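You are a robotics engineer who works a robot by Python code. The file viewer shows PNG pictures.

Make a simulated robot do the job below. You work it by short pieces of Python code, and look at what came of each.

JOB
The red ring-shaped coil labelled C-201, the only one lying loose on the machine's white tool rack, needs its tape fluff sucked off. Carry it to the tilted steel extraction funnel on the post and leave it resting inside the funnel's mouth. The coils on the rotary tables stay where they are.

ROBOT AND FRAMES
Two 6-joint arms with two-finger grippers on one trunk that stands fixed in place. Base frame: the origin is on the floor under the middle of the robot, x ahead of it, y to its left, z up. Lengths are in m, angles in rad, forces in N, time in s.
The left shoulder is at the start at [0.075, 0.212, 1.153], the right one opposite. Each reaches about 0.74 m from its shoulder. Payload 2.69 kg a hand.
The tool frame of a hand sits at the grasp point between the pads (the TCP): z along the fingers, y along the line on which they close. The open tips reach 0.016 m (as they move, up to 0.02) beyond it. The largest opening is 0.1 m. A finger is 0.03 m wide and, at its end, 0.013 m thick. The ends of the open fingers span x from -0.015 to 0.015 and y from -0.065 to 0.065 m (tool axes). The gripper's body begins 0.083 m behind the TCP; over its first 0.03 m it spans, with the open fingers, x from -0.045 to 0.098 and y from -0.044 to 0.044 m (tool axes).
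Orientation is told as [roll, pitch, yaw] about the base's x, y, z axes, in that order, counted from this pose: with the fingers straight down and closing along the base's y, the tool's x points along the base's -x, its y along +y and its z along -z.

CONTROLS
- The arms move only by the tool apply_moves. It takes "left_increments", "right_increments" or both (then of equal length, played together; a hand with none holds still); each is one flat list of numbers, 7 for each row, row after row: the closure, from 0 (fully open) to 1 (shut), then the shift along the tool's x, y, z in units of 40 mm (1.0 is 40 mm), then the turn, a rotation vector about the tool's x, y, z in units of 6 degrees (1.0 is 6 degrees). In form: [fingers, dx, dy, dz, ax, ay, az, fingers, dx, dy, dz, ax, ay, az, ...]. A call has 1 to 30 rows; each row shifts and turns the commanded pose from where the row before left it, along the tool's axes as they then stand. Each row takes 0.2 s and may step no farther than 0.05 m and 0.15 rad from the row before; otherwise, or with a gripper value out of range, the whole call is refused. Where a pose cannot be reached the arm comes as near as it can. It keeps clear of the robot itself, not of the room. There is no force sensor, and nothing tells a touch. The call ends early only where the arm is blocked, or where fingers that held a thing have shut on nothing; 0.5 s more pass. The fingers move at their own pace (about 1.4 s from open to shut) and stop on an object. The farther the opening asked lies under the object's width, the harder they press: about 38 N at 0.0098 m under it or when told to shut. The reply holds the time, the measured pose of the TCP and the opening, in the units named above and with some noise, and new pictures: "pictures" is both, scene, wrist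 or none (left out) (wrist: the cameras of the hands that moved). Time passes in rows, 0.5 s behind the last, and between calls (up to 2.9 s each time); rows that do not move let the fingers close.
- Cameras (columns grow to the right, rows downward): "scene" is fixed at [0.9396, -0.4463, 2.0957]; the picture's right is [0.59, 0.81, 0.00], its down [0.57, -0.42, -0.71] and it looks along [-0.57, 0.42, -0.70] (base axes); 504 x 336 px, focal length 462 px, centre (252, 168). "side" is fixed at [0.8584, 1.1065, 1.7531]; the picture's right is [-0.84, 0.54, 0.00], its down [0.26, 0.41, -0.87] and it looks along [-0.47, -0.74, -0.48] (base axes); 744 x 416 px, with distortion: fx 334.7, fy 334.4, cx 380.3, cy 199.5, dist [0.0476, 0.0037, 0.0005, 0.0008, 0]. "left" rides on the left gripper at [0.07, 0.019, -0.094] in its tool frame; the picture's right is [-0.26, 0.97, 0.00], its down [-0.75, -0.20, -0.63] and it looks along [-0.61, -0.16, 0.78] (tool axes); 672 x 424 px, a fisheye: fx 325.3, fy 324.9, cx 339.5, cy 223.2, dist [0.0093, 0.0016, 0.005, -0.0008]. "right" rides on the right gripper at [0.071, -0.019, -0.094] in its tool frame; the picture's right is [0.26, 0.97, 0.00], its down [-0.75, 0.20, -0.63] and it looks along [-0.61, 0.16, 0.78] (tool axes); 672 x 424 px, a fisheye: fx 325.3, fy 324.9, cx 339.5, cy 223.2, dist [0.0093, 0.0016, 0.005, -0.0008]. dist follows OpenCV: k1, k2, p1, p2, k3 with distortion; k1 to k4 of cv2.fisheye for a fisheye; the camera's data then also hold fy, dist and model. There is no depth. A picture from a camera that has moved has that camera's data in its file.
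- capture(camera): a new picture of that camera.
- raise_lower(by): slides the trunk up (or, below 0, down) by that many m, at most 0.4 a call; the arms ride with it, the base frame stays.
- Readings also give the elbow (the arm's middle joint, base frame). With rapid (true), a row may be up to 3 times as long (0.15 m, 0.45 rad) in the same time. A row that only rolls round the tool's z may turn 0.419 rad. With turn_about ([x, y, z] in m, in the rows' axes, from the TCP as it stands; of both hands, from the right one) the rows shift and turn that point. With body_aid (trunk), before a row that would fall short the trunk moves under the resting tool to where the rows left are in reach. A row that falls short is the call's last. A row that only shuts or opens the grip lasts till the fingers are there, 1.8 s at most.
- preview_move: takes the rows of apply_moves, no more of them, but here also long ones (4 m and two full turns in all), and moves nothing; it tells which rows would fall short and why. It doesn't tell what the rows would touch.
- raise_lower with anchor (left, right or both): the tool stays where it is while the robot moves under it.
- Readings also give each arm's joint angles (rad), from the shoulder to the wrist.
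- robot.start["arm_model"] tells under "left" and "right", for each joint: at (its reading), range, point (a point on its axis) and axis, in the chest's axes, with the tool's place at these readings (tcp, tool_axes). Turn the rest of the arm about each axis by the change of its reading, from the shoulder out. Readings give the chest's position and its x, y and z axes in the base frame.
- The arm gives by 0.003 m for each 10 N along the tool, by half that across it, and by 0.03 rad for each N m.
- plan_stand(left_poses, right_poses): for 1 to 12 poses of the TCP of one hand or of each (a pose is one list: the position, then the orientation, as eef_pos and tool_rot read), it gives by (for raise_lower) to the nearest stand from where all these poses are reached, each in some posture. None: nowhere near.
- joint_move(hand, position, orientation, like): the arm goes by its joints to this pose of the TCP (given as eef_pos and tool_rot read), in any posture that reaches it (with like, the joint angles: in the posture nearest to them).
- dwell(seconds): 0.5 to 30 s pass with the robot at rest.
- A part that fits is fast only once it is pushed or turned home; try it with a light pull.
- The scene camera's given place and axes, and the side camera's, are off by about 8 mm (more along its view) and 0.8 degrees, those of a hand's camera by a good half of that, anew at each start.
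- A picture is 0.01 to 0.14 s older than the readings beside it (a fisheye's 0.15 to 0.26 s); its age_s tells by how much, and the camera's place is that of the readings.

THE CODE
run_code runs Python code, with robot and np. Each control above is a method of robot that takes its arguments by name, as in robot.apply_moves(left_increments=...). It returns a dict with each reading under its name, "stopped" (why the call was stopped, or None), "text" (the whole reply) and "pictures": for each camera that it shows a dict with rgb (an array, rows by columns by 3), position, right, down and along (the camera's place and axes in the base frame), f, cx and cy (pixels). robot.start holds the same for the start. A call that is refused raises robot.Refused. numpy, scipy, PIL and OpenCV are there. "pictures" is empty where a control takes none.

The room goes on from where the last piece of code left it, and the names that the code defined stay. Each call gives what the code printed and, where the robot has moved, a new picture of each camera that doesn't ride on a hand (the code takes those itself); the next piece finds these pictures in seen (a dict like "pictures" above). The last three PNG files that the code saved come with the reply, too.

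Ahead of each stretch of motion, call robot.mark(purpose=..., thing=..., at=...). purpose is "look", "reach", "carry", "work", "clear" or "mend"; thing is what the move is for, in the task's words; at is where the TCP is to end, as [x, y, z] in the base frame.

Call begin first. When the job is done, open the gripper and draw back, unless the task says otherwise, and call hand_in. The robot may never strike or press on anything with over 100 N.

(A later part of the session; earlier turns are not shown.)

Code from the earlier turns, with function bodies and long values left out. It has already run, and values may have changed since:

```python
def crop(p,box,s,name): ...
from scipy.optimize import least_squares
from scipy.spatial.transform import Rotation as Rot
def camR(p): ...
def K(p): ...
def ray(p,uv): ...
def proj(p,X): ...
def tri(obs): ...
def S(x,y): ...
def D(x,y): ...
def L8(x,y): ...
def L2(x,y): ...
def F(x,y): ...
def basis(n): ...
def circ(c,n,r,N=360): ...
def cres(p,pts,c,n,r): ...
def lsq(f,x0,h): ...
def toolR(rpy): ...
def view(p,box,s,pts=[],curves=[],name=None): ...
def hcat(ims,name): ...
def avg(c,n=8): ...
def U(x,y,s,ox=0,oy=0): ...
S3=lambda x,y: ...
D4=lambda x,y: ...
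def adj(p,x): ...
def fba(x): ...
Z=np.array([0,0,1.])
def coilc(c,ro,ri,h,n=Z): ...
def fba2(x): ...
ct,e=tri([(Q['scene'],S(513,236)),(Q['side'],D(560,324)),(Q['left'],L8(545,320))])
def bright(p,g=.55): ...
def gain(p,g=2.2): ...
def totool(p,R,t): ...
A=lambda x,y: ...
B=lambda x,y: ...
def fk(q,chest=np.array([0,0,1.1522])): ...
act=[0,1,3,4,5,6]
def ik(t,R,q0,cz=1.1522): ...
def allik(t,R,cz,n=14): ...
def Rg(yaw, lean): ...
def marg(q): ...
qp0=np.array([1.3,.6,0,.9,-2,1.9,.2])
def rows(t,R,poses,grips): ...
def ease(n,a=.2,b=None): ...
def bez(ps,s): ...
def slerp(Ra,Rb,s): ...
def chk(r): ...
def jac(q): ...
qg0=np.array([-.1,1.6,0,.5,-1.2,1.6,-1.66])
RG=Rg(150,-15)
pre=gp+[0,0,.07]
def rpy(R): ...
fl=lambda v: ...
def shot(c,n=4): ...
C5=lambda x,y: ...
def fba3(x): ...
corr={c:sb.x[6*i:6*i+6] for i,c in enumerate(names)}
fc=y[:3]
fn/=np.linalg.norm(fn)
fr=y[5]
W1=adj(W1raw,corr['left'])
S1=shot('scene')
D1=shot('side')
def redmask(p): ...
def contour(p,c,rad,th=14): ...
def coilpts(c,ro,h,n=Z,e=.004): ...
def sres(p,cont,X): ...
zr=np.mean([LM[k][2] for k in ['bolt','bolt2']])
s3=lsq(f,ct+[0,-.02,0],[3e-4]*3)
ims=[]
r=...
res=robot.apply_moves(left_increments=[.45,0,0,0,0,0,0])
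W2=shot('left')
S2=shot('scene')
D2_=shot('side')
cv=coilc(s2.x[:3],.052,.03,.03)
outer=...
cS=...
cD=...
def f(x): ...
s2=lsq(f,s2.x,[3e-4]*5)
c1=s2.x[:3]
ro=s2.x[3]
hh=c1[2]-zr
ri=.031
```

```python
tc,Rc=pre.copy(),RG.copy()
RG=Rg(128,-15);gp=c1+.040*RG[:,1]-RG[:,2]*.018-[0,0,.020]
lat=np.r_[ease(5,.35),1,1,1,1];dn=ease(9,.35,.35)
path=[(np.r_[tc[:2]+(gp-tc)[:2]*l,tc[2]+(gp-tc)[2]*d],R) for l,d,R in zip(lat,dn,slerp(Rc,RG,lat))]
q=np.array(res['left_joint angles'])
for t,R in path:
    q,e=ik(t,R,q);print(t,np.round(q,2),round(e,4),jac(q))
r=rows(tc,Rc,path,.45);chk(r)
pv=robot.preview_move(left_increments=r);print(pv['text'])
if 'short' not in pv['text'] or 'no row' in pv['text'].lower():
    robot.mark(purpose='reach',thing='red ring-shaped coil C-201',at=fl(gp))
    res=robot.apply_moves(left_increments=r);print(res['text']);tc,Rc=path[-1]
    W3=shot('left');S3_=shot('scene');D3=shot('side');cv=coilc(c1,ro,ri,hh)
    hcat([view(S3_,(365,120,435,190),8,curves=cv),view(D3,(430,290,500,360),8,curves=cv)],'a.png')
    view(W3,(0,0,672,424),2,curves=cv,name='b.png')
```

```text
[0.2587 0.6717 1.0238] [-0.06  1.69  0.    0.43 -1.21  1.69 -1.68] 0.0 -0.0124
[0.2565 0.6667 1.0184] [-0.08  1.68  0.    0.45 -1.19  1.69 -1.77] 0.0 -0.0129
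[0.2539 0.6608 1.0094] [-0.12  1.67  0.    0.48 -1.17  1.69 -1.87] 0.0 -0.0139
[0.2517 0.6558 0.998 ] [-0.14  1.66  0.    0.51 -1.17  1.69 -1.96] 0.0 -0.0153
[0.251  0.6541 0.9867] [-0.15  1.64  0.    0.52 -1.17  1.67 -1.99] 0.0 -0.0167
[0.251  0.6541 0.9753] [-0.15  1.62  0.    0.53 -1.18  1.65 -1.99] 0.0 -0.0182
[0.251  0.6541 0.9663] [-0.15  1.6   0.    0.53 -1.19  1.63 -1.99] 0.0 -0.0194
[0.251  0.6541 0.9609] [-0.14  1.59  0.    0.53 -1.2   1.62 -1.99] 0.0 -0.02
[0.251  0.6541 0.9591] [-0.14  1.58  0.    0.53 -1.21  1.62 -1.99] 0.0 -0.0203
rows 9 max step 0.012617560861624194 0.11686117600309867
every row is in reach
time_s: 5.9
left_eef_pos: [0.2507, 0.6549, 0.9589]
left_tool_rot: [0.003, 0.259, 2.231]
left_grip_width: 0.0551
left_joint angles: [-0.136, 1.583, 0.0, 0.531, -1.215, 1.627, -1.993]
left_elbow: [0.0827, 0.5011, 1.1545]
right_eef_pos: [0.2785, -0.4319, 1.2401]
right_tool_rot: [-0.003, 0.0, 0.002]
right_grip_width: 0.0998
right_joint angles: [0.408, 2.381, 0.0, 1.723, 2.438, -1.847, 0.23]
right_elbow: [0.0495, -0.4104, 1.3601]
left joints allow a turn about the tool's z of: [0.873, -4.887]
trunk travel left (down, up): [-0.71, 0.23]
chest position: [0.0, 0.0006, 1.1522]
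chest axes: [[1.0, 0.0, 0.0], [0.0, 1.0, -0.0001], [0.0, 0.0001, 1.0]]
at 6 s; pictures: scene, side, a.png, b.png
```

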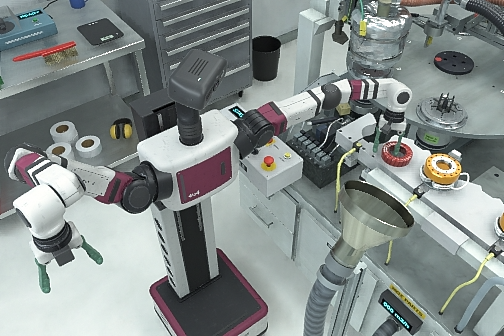

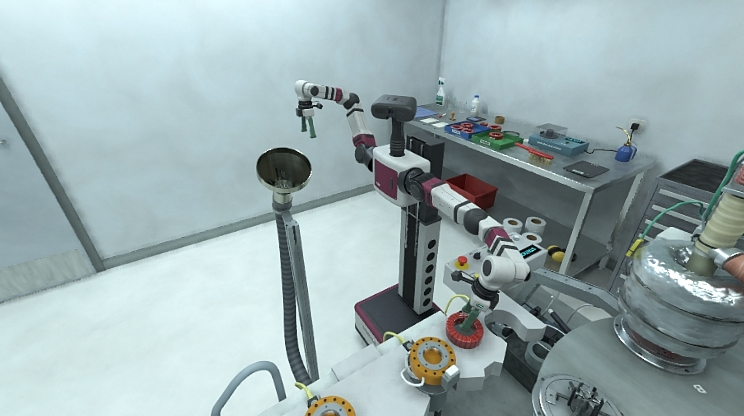

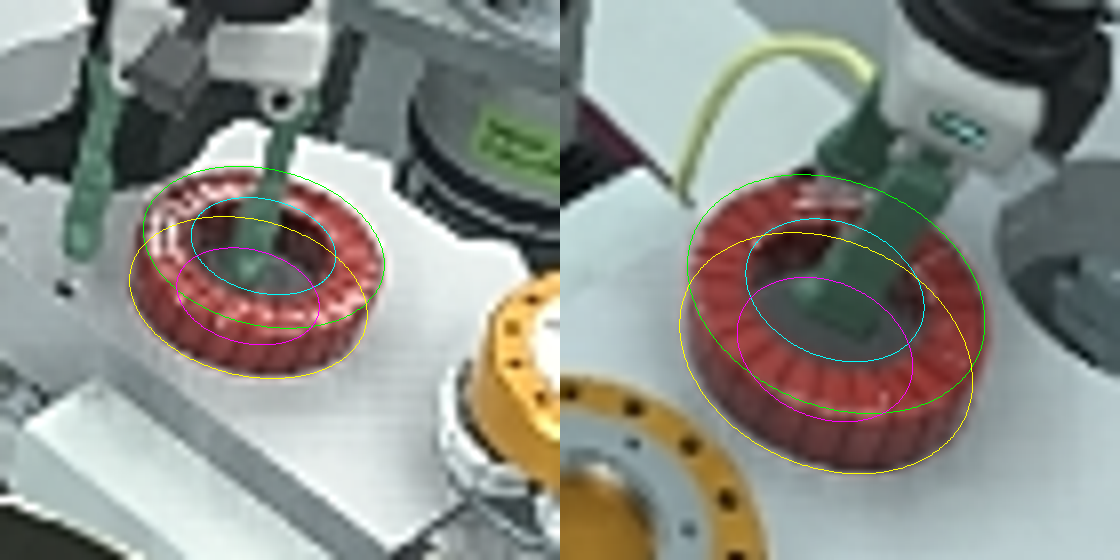

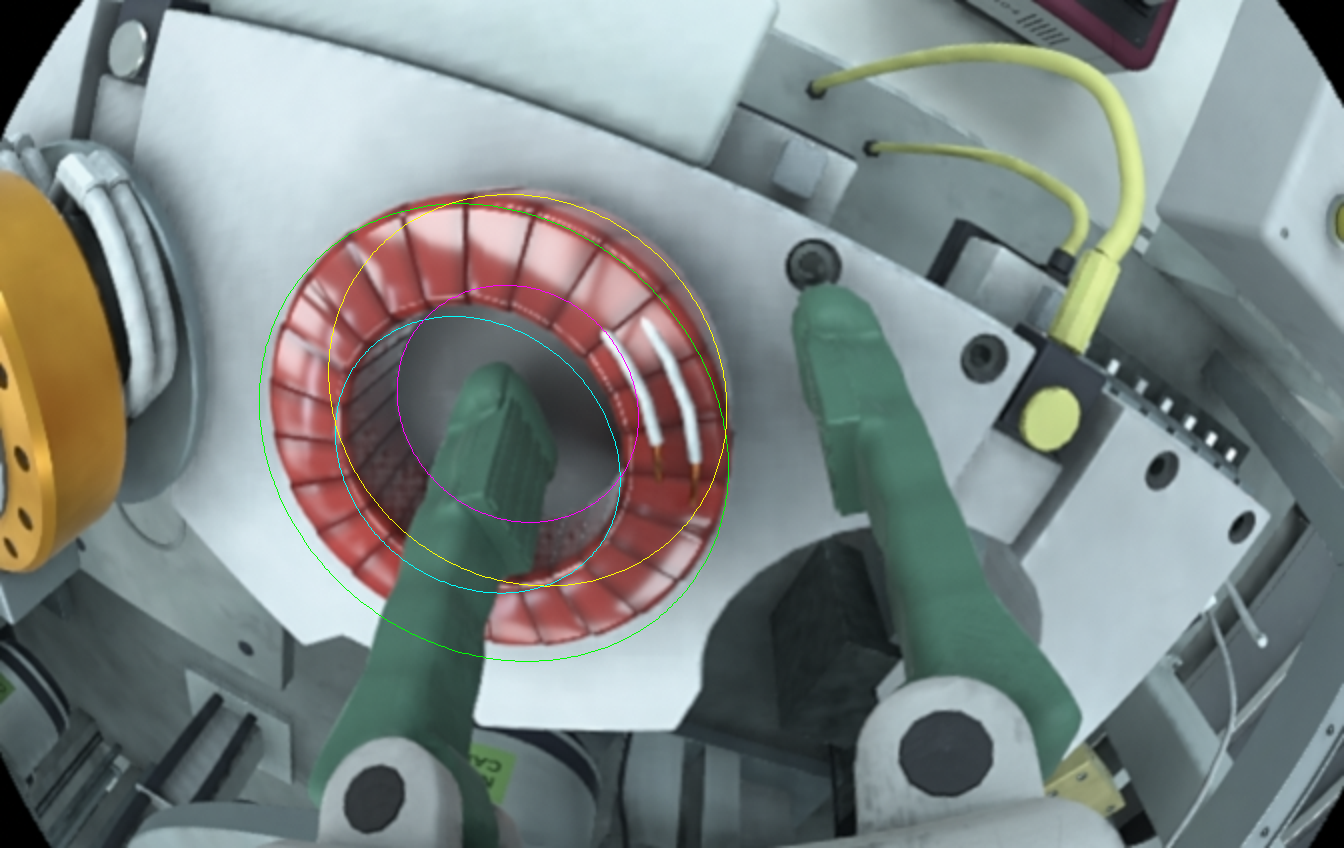

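```python
robot.mark(purpose='reach',thing='red ring-shaped coil C-201',at=fl(gp))
res=robot.apply_moves(left_increments=[1,0,0,0,0,0,0]);print(res['text'])
W4=shot('left');S4=shot('scene');D4_=shot('side');cv=coilc(c1-[0,0,.003],ro,ri,hh-.006)
hcat([view(S4,(365,120,435,190),8,curves=cv),view(D4_,(430,290,500,360),8,curves=cv)],'a.png')
view(W4,(0,0,672,424),2,curves=cv,name='b.png')
```

```text
time_s: 7.4
left_eef_pos: [0.2508, 0.6535, 0.9586]
left_tool_rot: [0.003, 0.259, 2.229]
left_grip_width: 0.0232
left_joint angles: [-0.136, 1.581, 0.0, 0.531, -1.216, 1.627, -1.995]
left_elbow: [0.0827, 0.5011, 1.1545]
right_eef_pos: [0.2786, -0.4317, 1.2402]
right_tool_rot: [-0.003, 0.0, 0.002]
right_grip_width: 0.0998
right_joint angles: [0.408, 2.381, 0.0, 1.721, 2.438, -1.847, 0.23]
right_elbow: [0.0495, -0.4104, 1.3601]
left joints allow a turn about the tool's z of: [0.873, -4.887]
trunk travel left (down, up): [-0.71, 0.23]
chest position: [0.0001, 0.0009, 1.1521]
chest axes: [[1.0, -0.0001, -0.0002], [0.0001, 1.0, -0.0003], [0.0002, 0.0003, 1.0]]
at 7 s; pictures: scene, side, a.png, b.png
```

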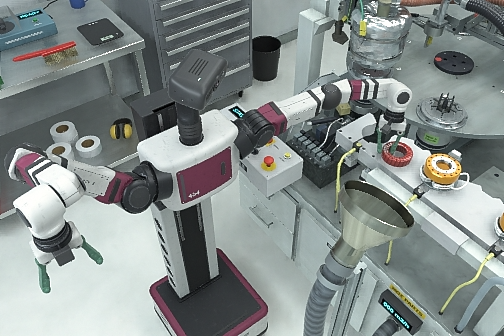

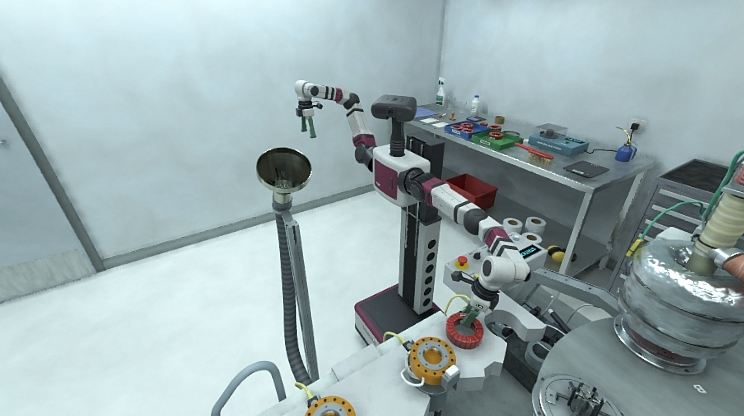

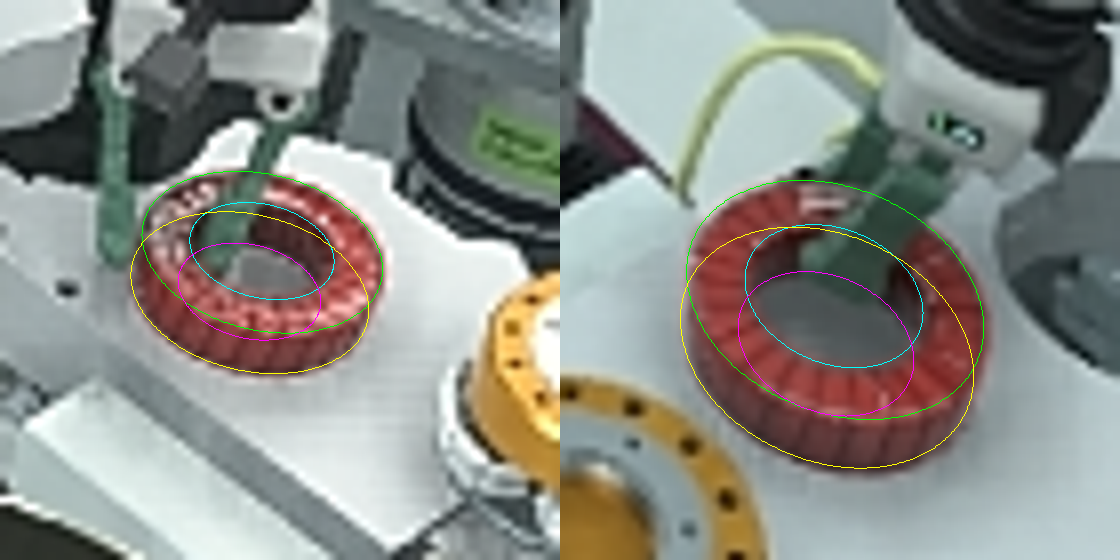

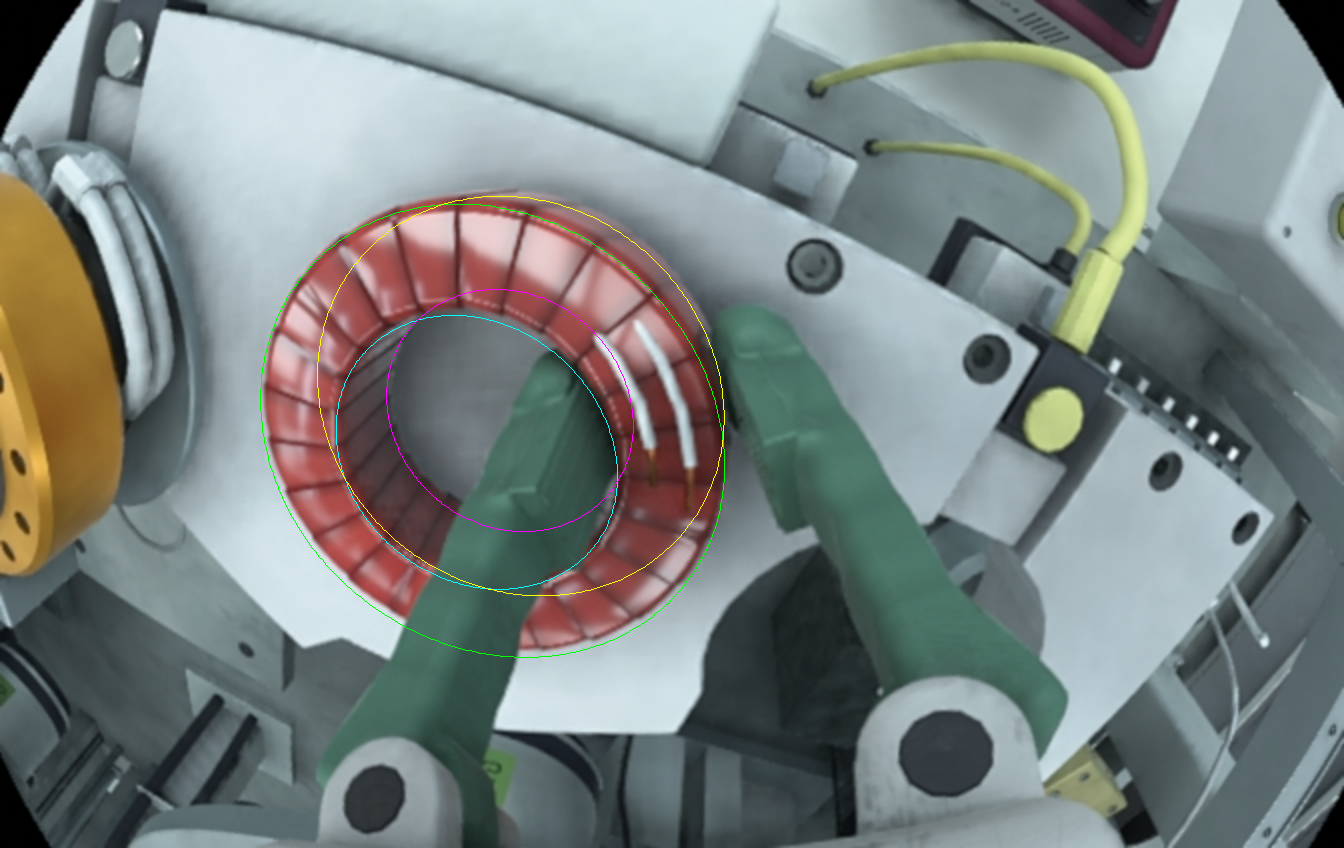

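```python
tg,Rgm=np.array(res['left_eef_pos']),toolR(res['left_tool_rot'])
cT=Rgm.T@(c1-tg);nT=Rgm.T@Z;print(cT,nT)
robot.mark(purpose='carry',thing='red ring-shaped coil C-201',at=fl(gp+[0,0,.22]))
res=robot.raise_lower(by=.22);print(res['text']);tc=tc+[0,0,.22]
W5=shot('left');S5=shot('scene');D5=shot('side')
tm,Rm=np.array(res['left_eef_pos']),toolR(res['left_tool_rot'])
cc,nn=tm+Rm@cT,Rm@nT
cv=coilc(cc-.003*nn,ro,ri,hh-.006,nn)
def around(p,X,h,s,**k):
    u=proj(p,X)[0].round().astype(int);b=(u[0]-h,u[1]-h,u[0]+h,u[1]+h);print(b);return view(p,b,s,**k)
hcat([around(S5,cc,35,9,curves=cv),around(D5,cc,35,9,curves=cv)],'a.png')
view(W5,(0,0,672,424),2,curves=cv,name='b.png')
```

```text
[ 0.0047 -0.0406 -0.0021] [ 0.2561  0.0029 -0.9666]
time_s: 10.7
left_eef_pos: [0.2507, 0.6547, 1.177]
left_tool_rot: [0.003, 0.263, 2.233]
left_grip_width: 0.0232
left_joint angles: [-0.162, 1.585, 0.0, 0.545, -1.189, 1.614, -1.99]
left_elbow: [0.0779, 0.4991, 1.3745]
right_eef_pos: [0.2793, -0.4302, 1.463]
right_tool_rot: [-0.005, 0.0, 0.002]
right_grip_width: 0.0998
right_joint angles: [0.405, 2.382, 0.0, 1.721, 2.44, -1.845, 0.229]
right_elbow: [0.0459, -0.4112, 1.58]
trunk travel left (down, up): [-0.93, 0.01]
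chest position: [0.0008, 0.0003, 1.3715]
chest axes: [[1.0, 0.0, -0.0006], [0.0, 1.0, -0.0013], [0.0006, 0.0013, 1.0]]
(np.int64(378), np.int64(65), np.int64(448), np.int64(135))
(np.int64(439), np.int64(232), np.int64(509), np.int64(302))
at 11 s; pictures: scene, side, a.png, b.png
```

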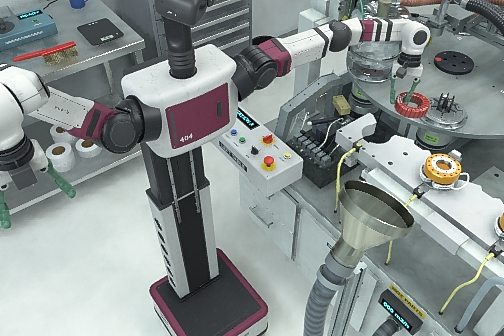

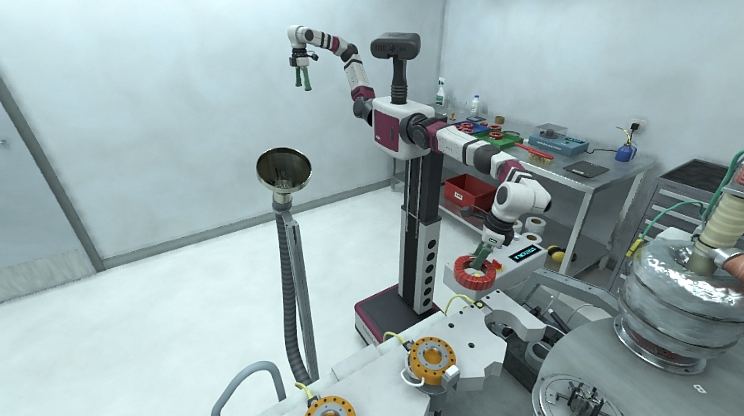

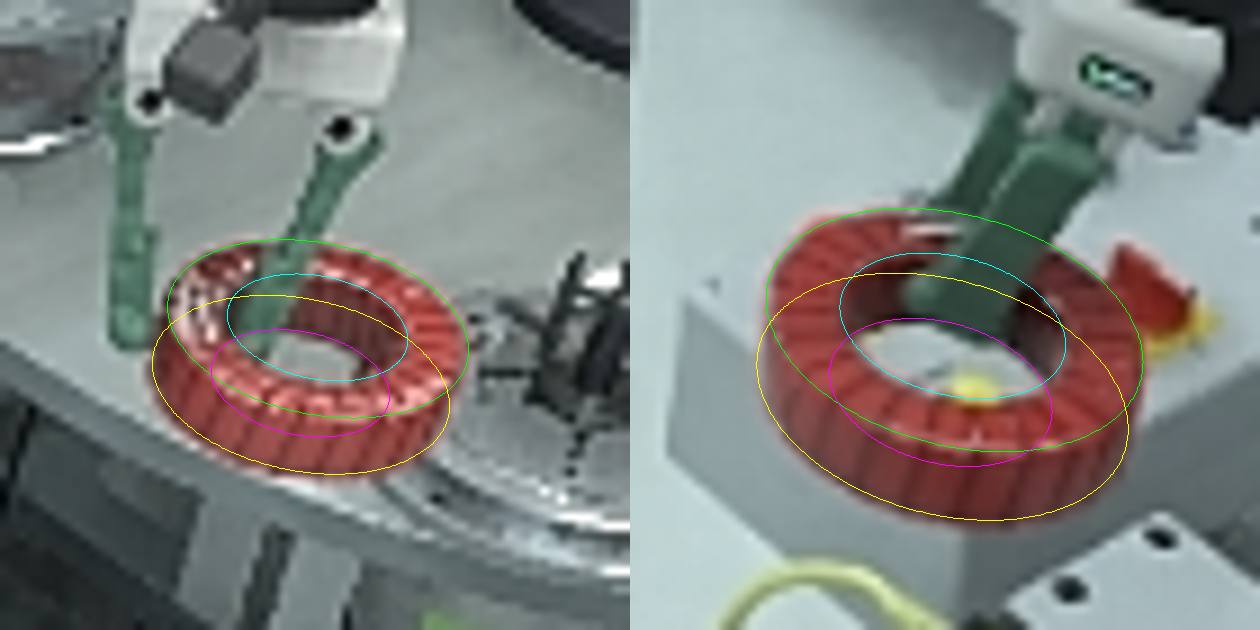

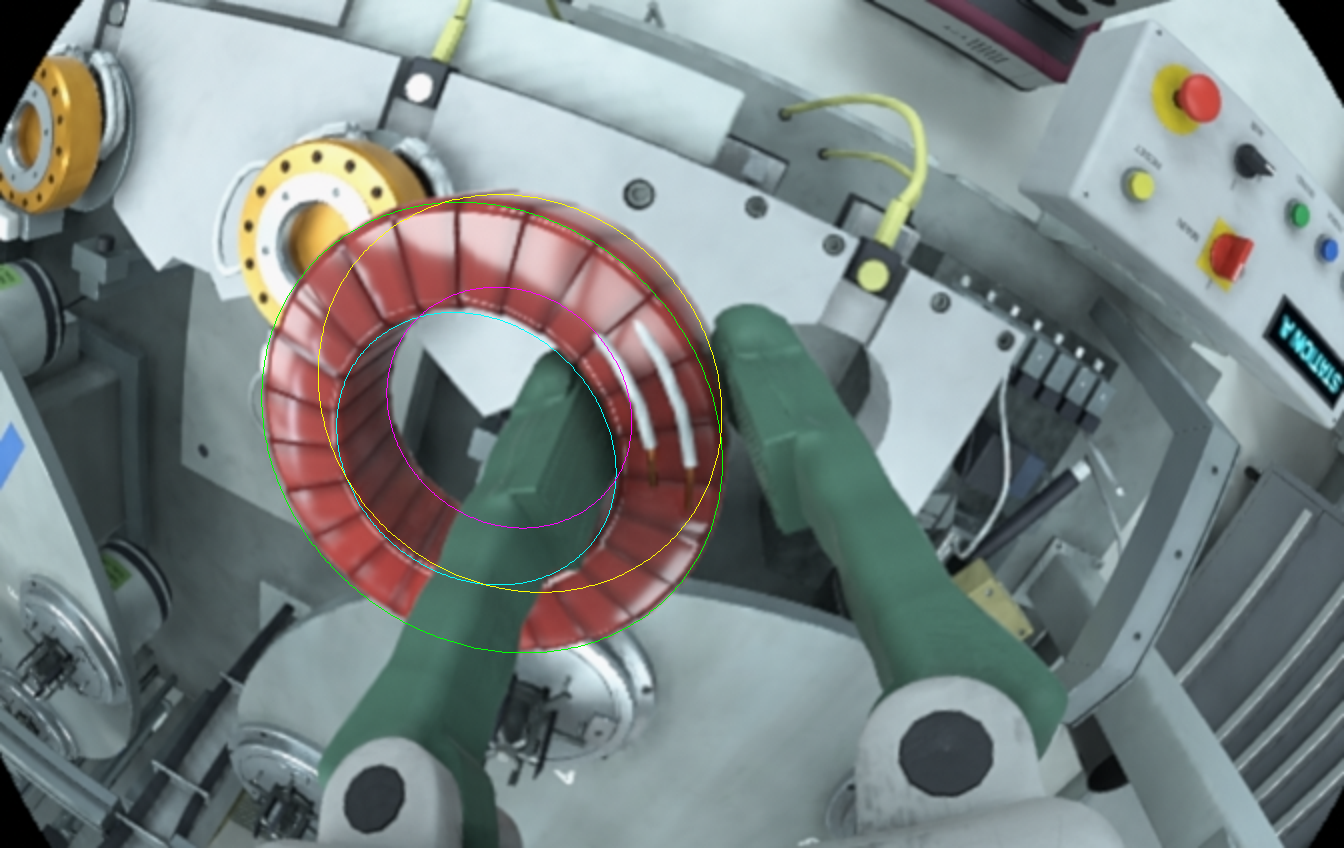

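```python
S7=lambda x,y:U(x,y,7,315,170)
col=[S7(*a) for a in [(225,133),(270,134),(330,148),(400,180),(480,232),(560,300),(620,368)]]
s4=lsq(lambda x:cres(S5,col,fc-x[0]*fn,fn,fr-.0005),[.024],[3e-4]);print('collar',s4.x,s4.fun)
neck=[S7(*a) for a in [(190,465),(203,497),(235,530),(275,555),(320,568),(350,560)]]
s5=lsq(lambda x:cres(S5,neck,fc-x[0]*fn,fn,x[1]),[.11,.03],[3e-4]*2);print('neck',s5.x,s5.fun)
dcol=s4.x[0];dn_,rn=s5.x;rn-=.001;rin=fr-.001
def fcurves(): return [circ(fc,fn,fr),circ(fc-dcol*fn,fn,rin),circ(fc-dn_*fn,fn,rn)]
hcat([view(S5,(315,170,425,290),7,curves=fcurves()),view(D5,(245,140,325,230),9,curves=fcurves())],'a.png')
def fclear(X):
    v=X-fc;d=-v@fn;r=np.linalg.norm(v+np.outer(d,fn),axis=1);p=np.c_[r,d]
    prof=np.array([[rin,0],[rin,dcol],[rn,dn_],[rn,.2]]);best=np.full(len(X),9.)
    for a,b in zip(prof,prof[1:]):
        u=np.clip((p-a)@(b-a)/((b-a)@(b-a)),0,1);best=np.minimum(best,np.linalg.norm(p-a-np.outer(u,b-a),axis=1))
    out=(d>0)&(r>np.interp(d,prof[:,1],prof[:,0]))
    return np.where(out,-best,best)
def fingers(w):
    o=[]
    for sg in (-1,1):
        for x in (-.015,0,.015):
            for a in np.linspace(-.5,np.pi,8): o.append([x,sg*(w/2+.007+.007*np.cos(a)),.011+.007*np.sin(a)])
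            for u in np.linspace(0,1,12): o.append([x*(1-.25*u),sg*((1-u)*(w/2+.014)+u*.046),.008-u*.083])
    return np.array(o)
body=np.array([[x,y,z] for x in np.linspace(-.045,.098,12) for y in np.linspace(-.046,.046,8) for z in (-.083,-.1)])
coilT=coilpts(cT,ro,hh,nT)
Rt=Rot.align_vectors([fn],[Z])[0].as_matrix()
for d in np.arange(.03,.05,.002): print(round(d,3),fclear(coilpts(fc-d*fn,ro,hh,fn)).min().round(4),end='; ')
print()
for yaw in [150]:
  for tilt in [0,5,10,-5]:
    R=Rt@Rg(yaw,-15);ax=np.cross(R[:,1],fn);R=Rot.from_rotvec(ax*np.radians(tilt)).as_matrix()@R
    ey=np.cross(fn,ax)
    for off in [0,.003,.006,.009]:
        for d in np.arange(.05,0,-.001):
            c=fc-d*fn-off*ey;t=c-R@cT
            a=fclear(coilT@R.T+t).min();b=fclear(fingers(.033)@R.T+t).min()
            if a>0 and b>.001: print(tilt,off,round(d,3),a.round(4),b.round(4),np.abs(fclear(body@R.T+t)).min().round(3));break
```

```text
collar [0.0254] [-0.1557 -0.3981 -0.6232 -0.317   0.2918  0.7211  0.4158]
neck [0.1094 0.0297] [ 0.6321  0.1577 -0.0853 -0.216  -0.2627 -0.2617]
0.03 0.0071; 0.032 0.0061; 0.034 0.0051; 0.036 0.004; 0.038 0.003; 0.04 0.0019; 0.042 0.0009; 0.044 -0.0001; 0.046 -0.0012; 0.048 -0.0022; 0.05 -0.0032; 
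0 0 0.013 0.0159 0.0012 0.052
0 0.003 0.02 0.0097 0.0011 0.045
0 0.006 0.025 0.0046 0.001 0.04
0 0.009 0.028 0.0005 0.002 0.037
5 0 0.018 0.0133 0.0015 0.048
5 0.003 0.023 0.0083 0.0014 0.043
5 0.006 0.028 0.0032 0.0013 0.038
5 0.009 0.029 0.0001 0.0033 0.036
10 0 0.023 0.0107 0.0013 0.041
10 0.003 0.028 0.0062 0.0012 0.036
10 0.006 0.033 0.0011 0.0011 0.031
10 0.009 0.03 0.0001 0.0052 0.034
-5 0.003 0.015 0.0126 0.0011 0.046
-5 0.006 0.021 0.007 0.0016 0.04
-5 0.009 0.027 0.0013 0.0011 0.034
at 11 s; pictures: a.png
```

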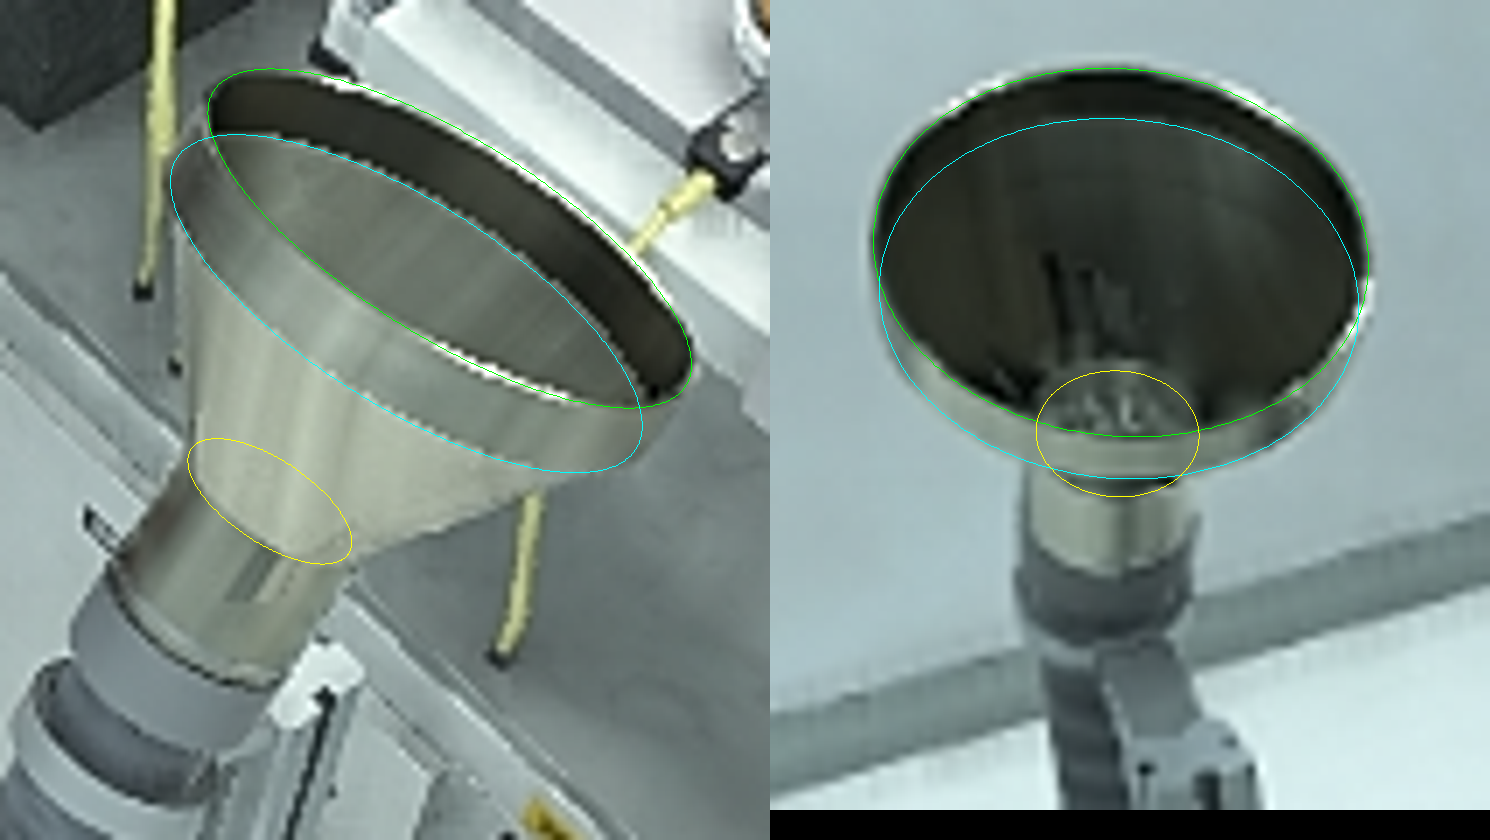

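```python
def place(yaw,tilt,off,d):
    R=Rt@Rg(yaw,-15);ax=np.cross(R[:,1],fn);ey=np.cross(fn,ax);R=Rot.from_rotvec(ax*np.radians(tilt)).as_matrix()@R
    return fc-d*fn-off*ey-R@cT,R
cz=1.3722
for yaw in [140,150,165,180]:
  for tilt in [0,8]:
    o=[]
    for d in [.03,-.05]:
        q,e=ik(*place(yaw,tilt,.007,d),qp0,cz);o+=[np.round(q,2),round(e,4),jac(q)]
    print(yaw,tilt,*o)
tp,Rp=place(150,0,.007,-.05)
s_=ease(22,.22,.28)
path=list(zip(bez([tc,tc+[.2,-.08,.04],tp+[0,.2,.025],tp],s_),slerp(Rc,Rp,s_)))
q=np.array(res['left_joint angles'])
for t,R in path:
    q,e=ik(t,R,q,cz);print(t,np.round(q,2),round(e,4),jac(q),np.abs(fclear(np.r_[coilT,fingers(.023),body]@R.T+t)).min().round(3))
```

```text
140 0 [ 1.14  0.52  0.    1.13 -1.97  1.86 -0.17] 0.0 -0.0817 [ 1.31  0.63  0.    0.96 -1.91  1.95 -0.22] 0.0 -0.0695
140 8 [ 1.16  0.53  0.    0.99 -1.86  1.86 -0.22] 0.0 -0.0727 [ 1.34  0.64  0.    0.8  -1.82  1.96 -0.27] 0.0 -0.0591
150 0 [ 1.16  0.5   0.    1.14 -2.02  1.87  0.01] 0.0 -0.0825 [ 1.33  0.62  0.    0.96 -1.96  1.96 -0.04] 0.0 -0.0702
150 8 [ 1.16  0.52  0.    1.03 -1.9   1.84 -0.03] 0.0 -0.0752 [ 1.34  0.64  0.    0.84 -1.85  1.94 -0.08] 0.0 -0.062
165 0 [ 1.2   0.48  0.    1.13 -2.11  1.89  0.26] 0.0 -0.0822 [ 1.37  0.6   0.    0.95 -2.05  1.97  0.2 ] 0.0 -0.0696
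165 8 [ 1.17  0.51  0.    1.07 -1.97  1.82  0.25] 0.0 -0.0777 [ 1.35  0.63  0.    0.88 -1.92  1.92  0.2 ] 0.0 -0.0648
180 0 [ 1.24  0.45  0.    1.08 -2.2   1.91  0.5 ] 0.0 -0.0796 [ 1.42  0.57  0.    0.89 -2.15  1.98  0.43] 0.0 -0.0663
180 8 [ 1.2   0.49  0.    1.08 -2.06  1.83  0.52] 0.0 -0.0785 [ 1.38  0.61  0.    0.88 -2.    1.91  0.45] 0.0 -0.0654
[0.2548 0.6526 1.1799] [-0.12  1.58  0.    0.53 -1.23  1.63 -1.98] 0.0 -0.0206 0.452
[0.2661 0.6477 1.1824] [-0.04  1.57  0.    0.53 -1.3   1.66 -1.94] 0.0 -0.0216 0.442
[0.2845 0.639  1.1874] [ 0.08  1.55  0.    0.52 -1.39  1.7  -1.89] 0.0 -0.0231 0.425
[0.3092 0.6255 1.1956] [ 0.23  1.52  0.    0.52 -1.51  1.76 -1.81] 0.0 -0.0251 0.401
[0.339  0.6061 1.208 ] [ 0.39  1.48  0.    0.53 -1.63  1.82 -1.71] 0.0 -0.0277 0.371
[0.3688 0.5832 1.2232] [ 0.54  1.44  0.    0.55 -1.72  1.88 -1.6 ] 0.0 -0.0304 0.34
[0.3962 0.5583 1.2397] [ 0.67  1.39  0.    0.58 -1.8   1.93 -1.49] 0.0 -0.0331 0.311
[0.4214 0.5316 1.257 ] [ 0.78  1.34  0.    0.6  -1.86  1.98 -1.37] 0.0 -0.0358 0.285
[0.4445 0.5034 1.2748] [ 0.86  1.29  0.    0.64 -1.88  2.01 -1.24] 0.0019 -0.0391 0.261
[0.4655 0.4738 1.2927] [ 0.9   1.25  0.    0.71 -1.85  2.01 -1.09] 0.0077 -0.044 0.237
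[0.4847 0.4427 1.3103] [ 0.96  1.2   0.    0.77 -1.83  2.01 -0.95] 0.0123 -0.0481 0.201
[0.5019 0.4102 1.3273] [ 1.02  1.14  0.    0.81 -1.83  2.01 -0.82] 0.0154 -0.0517 0.167
[0.5173 0.3763 1.3434] [ 1.08  1.08  0.    0.83 -1.84  2.01 -0.7 ] 0.0171 -0.0546 0.134
[0.5307 0.341  1.3581] [ 1.14  1.01  0.    0.85 -1.85  2.01 -0.58] 0.0169 -0.0569 0.104
[0.5422 0.3042 1.3709] [ 1.21  0.94  0.    0.85 -1.87  2.01 -0.47] 0.0149 -0.0587 0.081
[0.5514 0.2661 1.3811] [ 1.27  0.86  0.    0.86 -1.9   2.01 -0.37] 0.0108 -0.0602 0.069
[0.5576 0.231  1.3874] [ 1.31  0.78  0.    0.86 -1.93  2.01 -0.28] 0.0055 -0.0617 0.059
[0.5612 0.2018 1.3901] [ 1.34  0.72  0.    0.88 -1.95  2.01 -0.2 ] 0.0001 -0.0635 0.048
[0.5629 0.1788 1.3905] [ 1.34  0.68  0.    0.91 -1.95  1.99 -0.13] 0.0 -0.0663 0.037
[0.5635 0.1624 1.3897] [ 1.34  0.65  0.    0.94 -1.96  1.97 -0.08] 0.0 -0.0684 0.031
[0.5637 0.1525 1.3887] [ 1.33  0.63  0.    0.96 -1.96  1.96 -0.05] 0.0 -0.0698 0.03
[0.5637 0.1493 1.3883] [ 1.33  0.62  0.    0.96 -1.96  1.96 -0.04] 0.0 -0.0702 0.03
at 11 s; pictures: none, as the robot has not moved
```

```python
YAW,TILT=155,7
tp,Rp=place(YAW,TILT,.007,-.052)
s_=ease(22,.22,.28)
Rflat=Rg(YAW,-15);tv=Rot.from_matrix(Rp@Rflat.T).as_rotvec()
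Rs=[Rot.from_rotvec(tv*(u**2.6)).as_matrix()@R for u,R in zip(s_,slerp(Rc,Rflat,1-(1-s_)**2))]
path=list(zip(bez([tc,tc+[.2,-.1,.03],tp+[-.01,.2,.0],tp],s_),Rs))
q=np.array(res['left_joint angles'])
for t,R in path:
    q,e=ik(t,R,q,cz);print(t,np.round(q,2),round(e,4),jac(q),np.abs(fclear(np.r_[coilT,fingers(.023),body]@R.T+t)).min().round(3))
r=rows(tc,Rc,path,1);chk(r)
print(robot.preview_move(left_increments=r)['text'])
```

```text
[0.2547 0.6523 1.1796] [-0.14  1.58  0.    0.55 -1.21  1.62 -1.97] 0.0 -0.0207 0.452
[0.2656 0.6466 1.1816] [-0.12  1.59  0.    0.58 -1.22  1.61 -1.91] 0.0 -0.0218 0.44
[0.2833 0.6366 1.1854] [-0.08  1.59  0.    0.64 -1.25  1.6  -1.81] 0.0 -0.0237 0.42
[0.3074 0.6217 1.1922] [-0.    1.58  0.    0.71 -1.3   1.6  -1.67] 0.0 -0.0265 0.393
[0.3366 0.601  1.2028] [ 0.11  1.56  0.    0.79 -1.39  1.63 -1.51] 0.0 -0.0306 0.359
[0.366  0.5771 1.2162] [ 0.25  1.52  0.    0.85 -1.5   1.68 -1.34] 0.0 -0.0358 0.324
[0.3932 0.5517 1.2314] [ 0.4   1.47  0.    0.9  -1.6   1.74 -1.19] 0.0 -0.0412 0.292
[0.4183 0.525  1.2477] [ 0.54  1.41  0.    0.94 -1.7   1.82 -1.05] 0.0 -0.0465 0.262
[0.4414 0.4969 1.2649] [ 0.68  1.34  0.    0.97 -1.79  1.89 -0.93] 0.0 -0.0513 0.235
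[0.4625 0.4676 1.2825] [ 0.8   1.27  0.    0.98 -1.86  1.96 -0.82] 0.0 -0.0553 0.214
[0.4817 0.437  1.3002] [ 0.91  1.2   0.    0.99 -1.92  2.01 -0.71] 0.0016 -0.0584 0.198
[0.499  0.4053 1.3176] [ 0.97  1.14  0.    1.02 -1.91  2.01 -0.59] 0.0093 -0.0616 0.168
[0.5146 0.3723 1.3345] [ 1.03  1.08  0.    1.02 -1.92  2.01 -0.48] 0.0154 -0.0641 0.135
[0.5283 0.338  1.3504] [ 1.1   1.01  0.    1.01 -1.92  2.01 -0.38] 0.019 -0.0656 0.103
[0.5401 0.3024 1.3648] [ 1.17  0.93  0.    0.98 -1.93  2.01 -0.29] 0.0196 -0.0658 0.077
[0.55   0.2655 1.3772] [ 1.25  0.85  0.    0.93 -1.94  2.01 -0.21] 0.0165 -0.0648 0.064
[0.557  0.2314 1.386 ] [ 1.31  0.78  0.    0.88 -1.95  2.01 -0.15] 0.0102 -0.063 0.057
[0.5615 0.2029 1.3913] [ 1.35  0.73  0.    0.85 -1.95  2.01 -0.1 ] 0.0025 -0.0615 0.046
[0.564  0.1804 1.3939] [ 1.36  0.68  0.    0.84 -1.93  1.98 -0.05] 0.0 -0.0618 0.034
[0.5654 0.1642 1.395 ] [ 1.35  0.66  0.    0.85 -1.9   1.96 -0.01] 0.0 -0.0627 0.029
[0.566  0.1544 1.3952] [ 1.35  0.64  0.    0.86 -1.89  1.94  0.01] 0.0 -0.0634 0.03
[0.5662 0.1511 1.3952] [ 1.35  0.63  0.    0.86 -1.88  1.93  0.02] 0.0 -0.0637 0.031
rows 22 max step 0.04018443220304196 0.06852309212553659
left hand would fall short: row 12, 13, 14, 15 (row 12: joint 5 at its end (1 is at the shoulder); short by 0.032 m and 0.035 rad; another posture of the arm reaches the last pose; with body_aid the robot looks for a place from which the rows are in reach)
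at 11 s; pictures: scene, side
```

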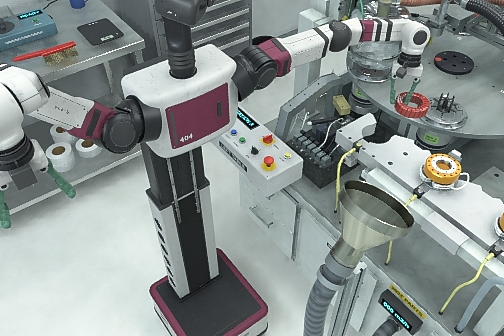

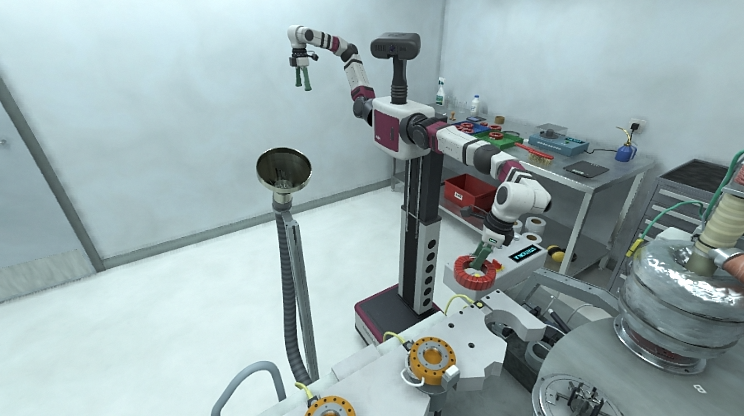

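```python
qa,_=ik(tc,Rc,np.array(res['left_joint angles']),cz);qb,e=ik(tp,Rp,qp0,cz)
path=[]
for u in s_:
    q=qa+(qb-qa)*u;t,R,ps=fk(q,np.array([0,0,cz]));R=Rot.from_matrix(R).as_matrix();path.append((t,R))
    print(t,R@nT,np.round(q,2),jac(q),np.abs(fclear(np.r_[coilT,fingers(.023),body]@R.T+t)).min().round(3))
path[-1]=(tp,Rp)
r=rows(tc,Rc,path,1);chk(r)
print(robot.preview_move(left_increments=r)['text'])
```

```text
[0.2532 0.6522 1.1777] [-0.006   0.0082  0.9999] [-0.13  1.58  0.    0.54 -1.21  1.62 -1.98] -0.0207 0.453
[0.2601 0.6464 1.1738] [-0.0117  0.0317  0.9994] [-0.11  1.56  0.    0.54 -1.22  1.63 -1.94] -0.0218 0.446
[0.2721 0.6363 1.1677] [-0.0208  0.0705  0.9973] [-0.06  1.53  0.    0.55 -1.24  1.64 -1.88] -0.0237 0.434
[0.29   0.6213 1.1606] [-0.032   0.124   0.9918] [ 0.01  1.49  0.    0.57 -1.27  1.65 -1.79] -0.0263 0.416
[0.3144 0.6004 1.154 ] [-0.0435  0.1907  0.9807] [ 0.09  1.44  0.    0.59 -1.31  1.67 -1.68] -0.0295 0.391
[0.342  0.5762 1.1501] [-0.0516  0.2587  0.9646] [ 0.18  1.38  0.    0.61 -1.35  1.69 -1.55] -0.0328 0.363
[0.3703 0.5501 1.1499] [-0.0549  0.3219  0.9452] [ 0.27  1.32  0.    0.63 -1.39  1.71 -1.43] -0.0359 0.334
[0.3988 0.5223 1.1535] [-0.0534  0.3793  0.9237] [ 0.36  1.26  0.    0.65 -1.44  1.73 -1.31] -0.0388 0.303
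[0.4268 0.4929 1.161 ] [-0.0473  0.4303  0.9015] [ 0.45  1.21  0.    0.67 -1.48  1.75 -1.19] -0.0416 0.271
[0.4537 0.462  1.1722] [-0.0373  0.4743  0.8796] [ 0.54  1.15  0.    0.69 -1.52  1.76 -1.07] -0.0443 0.239
[0.479  0.4298 1.1871] [-0.024   0.511   0.8592] [ 0.63  1.09  0.    0.71 -1.56  1.78 -0.95] -0.0468 0.207
[0.5019 0.3965 1.2054] [-0.0087  0.5405  0.8413] [ 0.72  1.03  0.    0.73 -1.6   1.8  -0.82] -0.0493 0.177
[0.5221 0.3622 1.2268] [0.0077 0.5629 0.8265] [ 0.81  0.98  0.    0.75 -1.64  1.82 -0.7 ] -0.0516 0.135
[0.5392 0.3272 1.251 ] [0.0237 0.5785 0.8153] [ 0.9   0.92  0.    0.77 -1.68  1.84 -0.58] -0.0538 0.09
[0.5527 0.2917 1.2775] [0.0383 0.5879 0.808 ] [ 0.99  0.86  0.    0.79 -1.72  1.86 -0.46] -0.0559 0.045
[0.5623 0.2558 1.3059] [0.0501 0.5918 0.8045] [ 1.08  0.8   0.    0.81 -1.76  1.88 -0.34] -0.058 0.007
[0.5674 0.2237 1.3325] [0.0575 0.5913 0.8044] [ 1.16  0.75  0.    0.82 -1.8   1.89 -0.23] -0.0598 0.003
[0.569  0.1974 1.3549] [0.0608 0.5884 0.8062] [ 1.23  0.71  0.    0.84 -1.83  1.91 -0.14] -0.0612 0.006
[0.5687 0.1771 1.3725] [0.0615 0.585  0.8087] [ 1.28  0.68  0.    0.85 -1.85  1.92 -0.07] -0.0623 0.008
[0.5676 0.1627 1.3851] [0.0609 0.5819 0.811 ] [ 1.32  0.65  0.    0.86 -1.87  1.93 -0.02] -0.063 0.017
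[0.5666 0.154  1.3927] [0.06   0.5799 0.8125] [ 1.34  0.64  0.    0.86 -1.88  1.93  0.01] -0.0635 0.027
[0.5662 0.1511 1.3952] [0.0596 0.5792 0.813 ] [ 1.35  0.63  0.    0.86 -1.88  1.93  0.02] -0.0637 0.031
rows 22 max step 0.046770364888765674 0.08525985077001762
every row is in reach
at 11 s; pictures: scene, side
```

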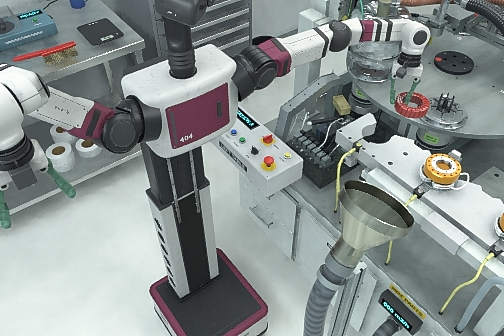

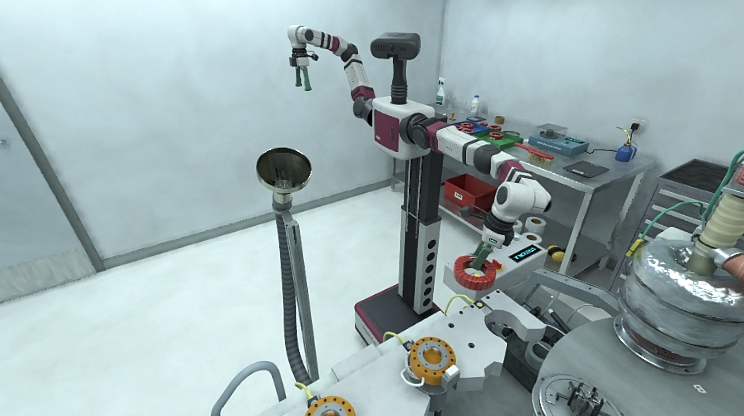

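```python
pos=bez([tc,tc+[.2,-.1,.02],tp+[0,.2,-.01],tp],s_);Rs=slerp(Rc,Rp,s_)
path=[];q=qa.copy();ch=np.array([0,0,cz])
for u,t,R in zip(s_,pos,Rs):
    j6=qa[5]+(qb[5]-qa[5])*(1-(1-u)**2)
    def f(x):
        q=np.zeros(7);q[act]=x;a,b,_=fk(q,ch)
        return np.r_[10*(a-t),.2*Rot.from_matrix(b@R.T).as_rotvec(),3*(q[5]-j6)]
    q[act]=least_squares(f,q[act]).x;t,R,ps=fk(q,ch);R=Rot.from_matrix(R).as_matrix();path.append((t,R))
    print(t,R@nT,np.round(q,2),jac(q),np.abs(fclear(np.r_[coilT,fingers(.023),body]@R.T+t)).min().round(3))
path[-1]=(tp,Rp)
r=rows(tc,Rc,path,1);chk(r);print(ps)
print(robot.preview_move(left_increments=r)['text'])
```

```text
[0.2547 0.6523 1.1795] [-0.0035  0.0028  1.    ] [-0.13  1.58  0.    0.54 -1.22  1.63 -1.97] -0.0207 0.452
[0.2657 0.6465 1.1809] [-0.0024  0.0099  0.9999] [-0.08  1.57  0.    0.55 -1.26  1.64 -1.93] -0.0219 0.441
[0.2836 0.6364 1.1839] [-0.002   0.0215  0.9998] [ 0.    1.56  0.    0.58 -1.32  1.66 -1.85] -0.024 0.423
[0.3079 0.6214 1.1896] [-0.0044  0.0382  0.9993] [ 0.1   1.54  0.    0.62 -1.39  1.68 -1.75] -0.027 0.397
[0.3376 0.6006 1.199 ] [-0.0127  0.0612  0.998 ] [ 0.22  1.51  0.    0.67 -1.46  1.71 -1.62] -0.0308 0.366
[0.3675 0.5767 1.2114] [-0.0269  0.0895  0.9956] [ 0.33  1.47  0.    0.73 -1.51  1.74 -1.48] -0.0349 0.333
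[0.3953 0.5512 1.2257] [-0.0449  0.1227  0.9914] [ 0.43  1.43  0.    0.78 -1.55  1.77 -1.34] -0.0389 0.304
[0.4209 0.5243 1.2413] [-0.0646  0.1615  0.9848] [ 0.53  1.39  0.    0.82 -1.59  1.8  -1.21] -0.0427 0.277
[0.4445 0.4963 1.258 ] [-0.0834  0.2056  0.9751] [ 0.62  1.34  0.    0.85 -1.61  1.82 -1.07] -0.0463 0.254
[0.4661 0.467  1.2752] [-0.099   0.2541  0.9621] [ 0.71  1.29  0.    0.88 -1.63  1.84 -0.94] -0.0497 0.234
[0.4857 0.4365 1.2928] [-0.1093  0.3056  0.9459] [ 0.8   1.23  0.    0.9  -1.65  1.86 -0.82] -0.0529 0.198
[0.5034 0.4048 1.3104] [-0.1127  0.3581  0.9269] [ 0.88  1.17  0.    0.91 -1.67  1.88 -0.7 ] -0.0556 0.163
[0.5191 0.3719 1.3275] [-0.1081  0.4094  0.9059] [ 0.96  1.1   0.    0.92 -1.69  1.89 -0.58] -0.0579 0.129
[0.5328 0.3377 1.3439] [-0.0953  0.4572  0.8843] [ 1.04  1.03  0.    0.91 -1.71  1.91 -0.47] -0.0598 0.099
[0.5444 0.3023 1.3591] [-0.0743  0.4994  0.8632] [ 1.12  0.96  0.    0.91 -1.74  1.92 -0.36] -0.0612 0.075
[0.5538 0.2654 1.3725] [-0.0462  0.534   0.8442] [ 1.19  0.88  0.    0.89 -1.77  1.92 -0.26] -0.0621 0.062
[0.5601 0.2315 1.3825] [-0.0162  0.5573  0.8302] [ 1.24  0.81  0.    0.88 -1.8   1.93 -0.17] -0.0626 0.052
[0.5637 0.203  1.3889] [0.0107 0.5703 0.8213] [ 1.29  0.75  0.    0.87 -1.83  1.93 -0.1 ] -0.0629 0.04
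[0.5654 0.1804 1.3925] [0.0323 0.5765 0.8165] [ 1.31  0.7   0.    0.87 -1.85  1.93 -0.05] -0.0632 0.029
[0.566  0.1642 1.3943] [0.0476 0.5787 0.8141] [ 1.33  0.66  0.    0.86 -1.87  1.93 -0.01] -0.0634 0.027
[0.5662 0.1544 1.3951] [0.0567 0.5792 0.8132] [ 1.34  0.64  0.    0.86 -1.88  1.93  0.01] -0.0636 0.029
[0.5662 0.1511 1.3952] [0.0596 0.5792 0.813 ] [ 1.35  0.63  0.    0.86 -1.88  1.93  0.02] -0.0637 0.031
rows 22 max step 0.040297053159154266 0.06422281943804023
[[0.0699 0.1481 1.3723]
 [0.0884 0.2079 1.3865]
 [0.1679 0.2403 1.3776]
 [0.3595 0.3078 1.3827]
 [0.4325 0.3227 1.4122]
 [0.5306 0.2857 1.5458]
 [0.5402 0.2496 1.5054]]
every row is in reach
at 11 s; pictures: scene, side
```

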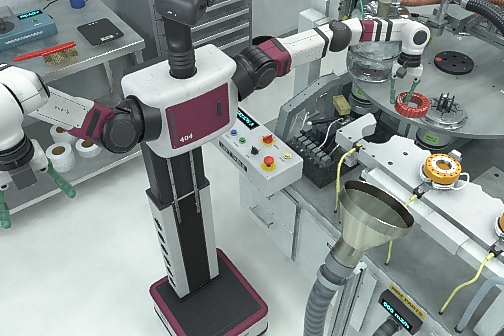

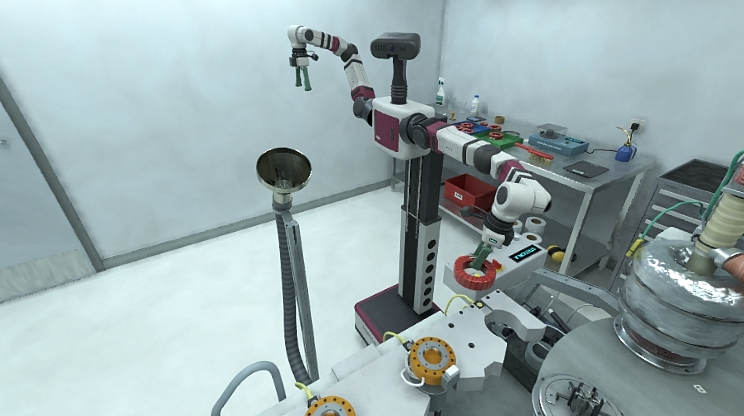

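```python
robot.mark(purpose='carry',thing='red ring-shaped coil C-201 to the extraction funnel',at=fl(tp))
res=robot.apply_moves(left_increments=r);print(res['text']);tc,Rc=path[-1]
def look():
    global W,Sx,Dx,tm,Rm
    W=shot('left',6);Sx=shot('scene');Dx=shot('side')
    tm,Rm=np.array(res['left_eef_pos']),toolR(res['left_tool_rot'])
    print('err',tm-tc,Rot.from_matrix(Rm@Rc.T).as_rotvec())
    cc,nn=tm+Rm@cT,Rm@nT
    cv=coilc(cc-.003*nn,ro,ri,hh-.006,nn)+fcurves()
    hcat([view(Sx,(315,130,445,270),6,curves=cv),view(Dx,(235,120,335,230),7,curves=cv)],'a.png')
    view(W,(0,0,672,424),2,curves=cv,name='b.png')
look()
```

```text
time_s: 16.3
left_eef_pos: [0.5662, 0.1505, 1.3966]
left_tool_rot: [0.645, 0.415, 2.908]
left_grip_width: 0.0232
left_joint angles: [1.342, 0.635, 0.0, 0.88, -1.876, 1.932, 0.024]
left_elbow: [0.3584, 0.3097, 1.3817]
right_eef_pos: [0.2805, -0.4328, 1.461]
right_tool_rot: [-0.003, 0.002, 0.002]
right_grip_width: 0.0998
right_joint angles: [0.412, 2.377, 0.0, 1.723, 2.436, -1.85, 0.234]
right_elbow: [0.047, -0.4127, 1.5833]
left joints allow a turn about the tool's z of: [2.967, -2.967]
trunk travel left (down, up): [-0.93, 0.01]
chest position: [0.0015, 0.0005, 1.372]
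chest axes: [[1.0, 0.0, -0.0011], [0.0, 1.0, -0.0003], [0.0011, 0.0003, 1.0]]
err [ 0.     -0.0006  0.0014] [-0.0027 -0.0047 -0.0043]
at 16 s; pictures: scene, side, a.png, b.png
```

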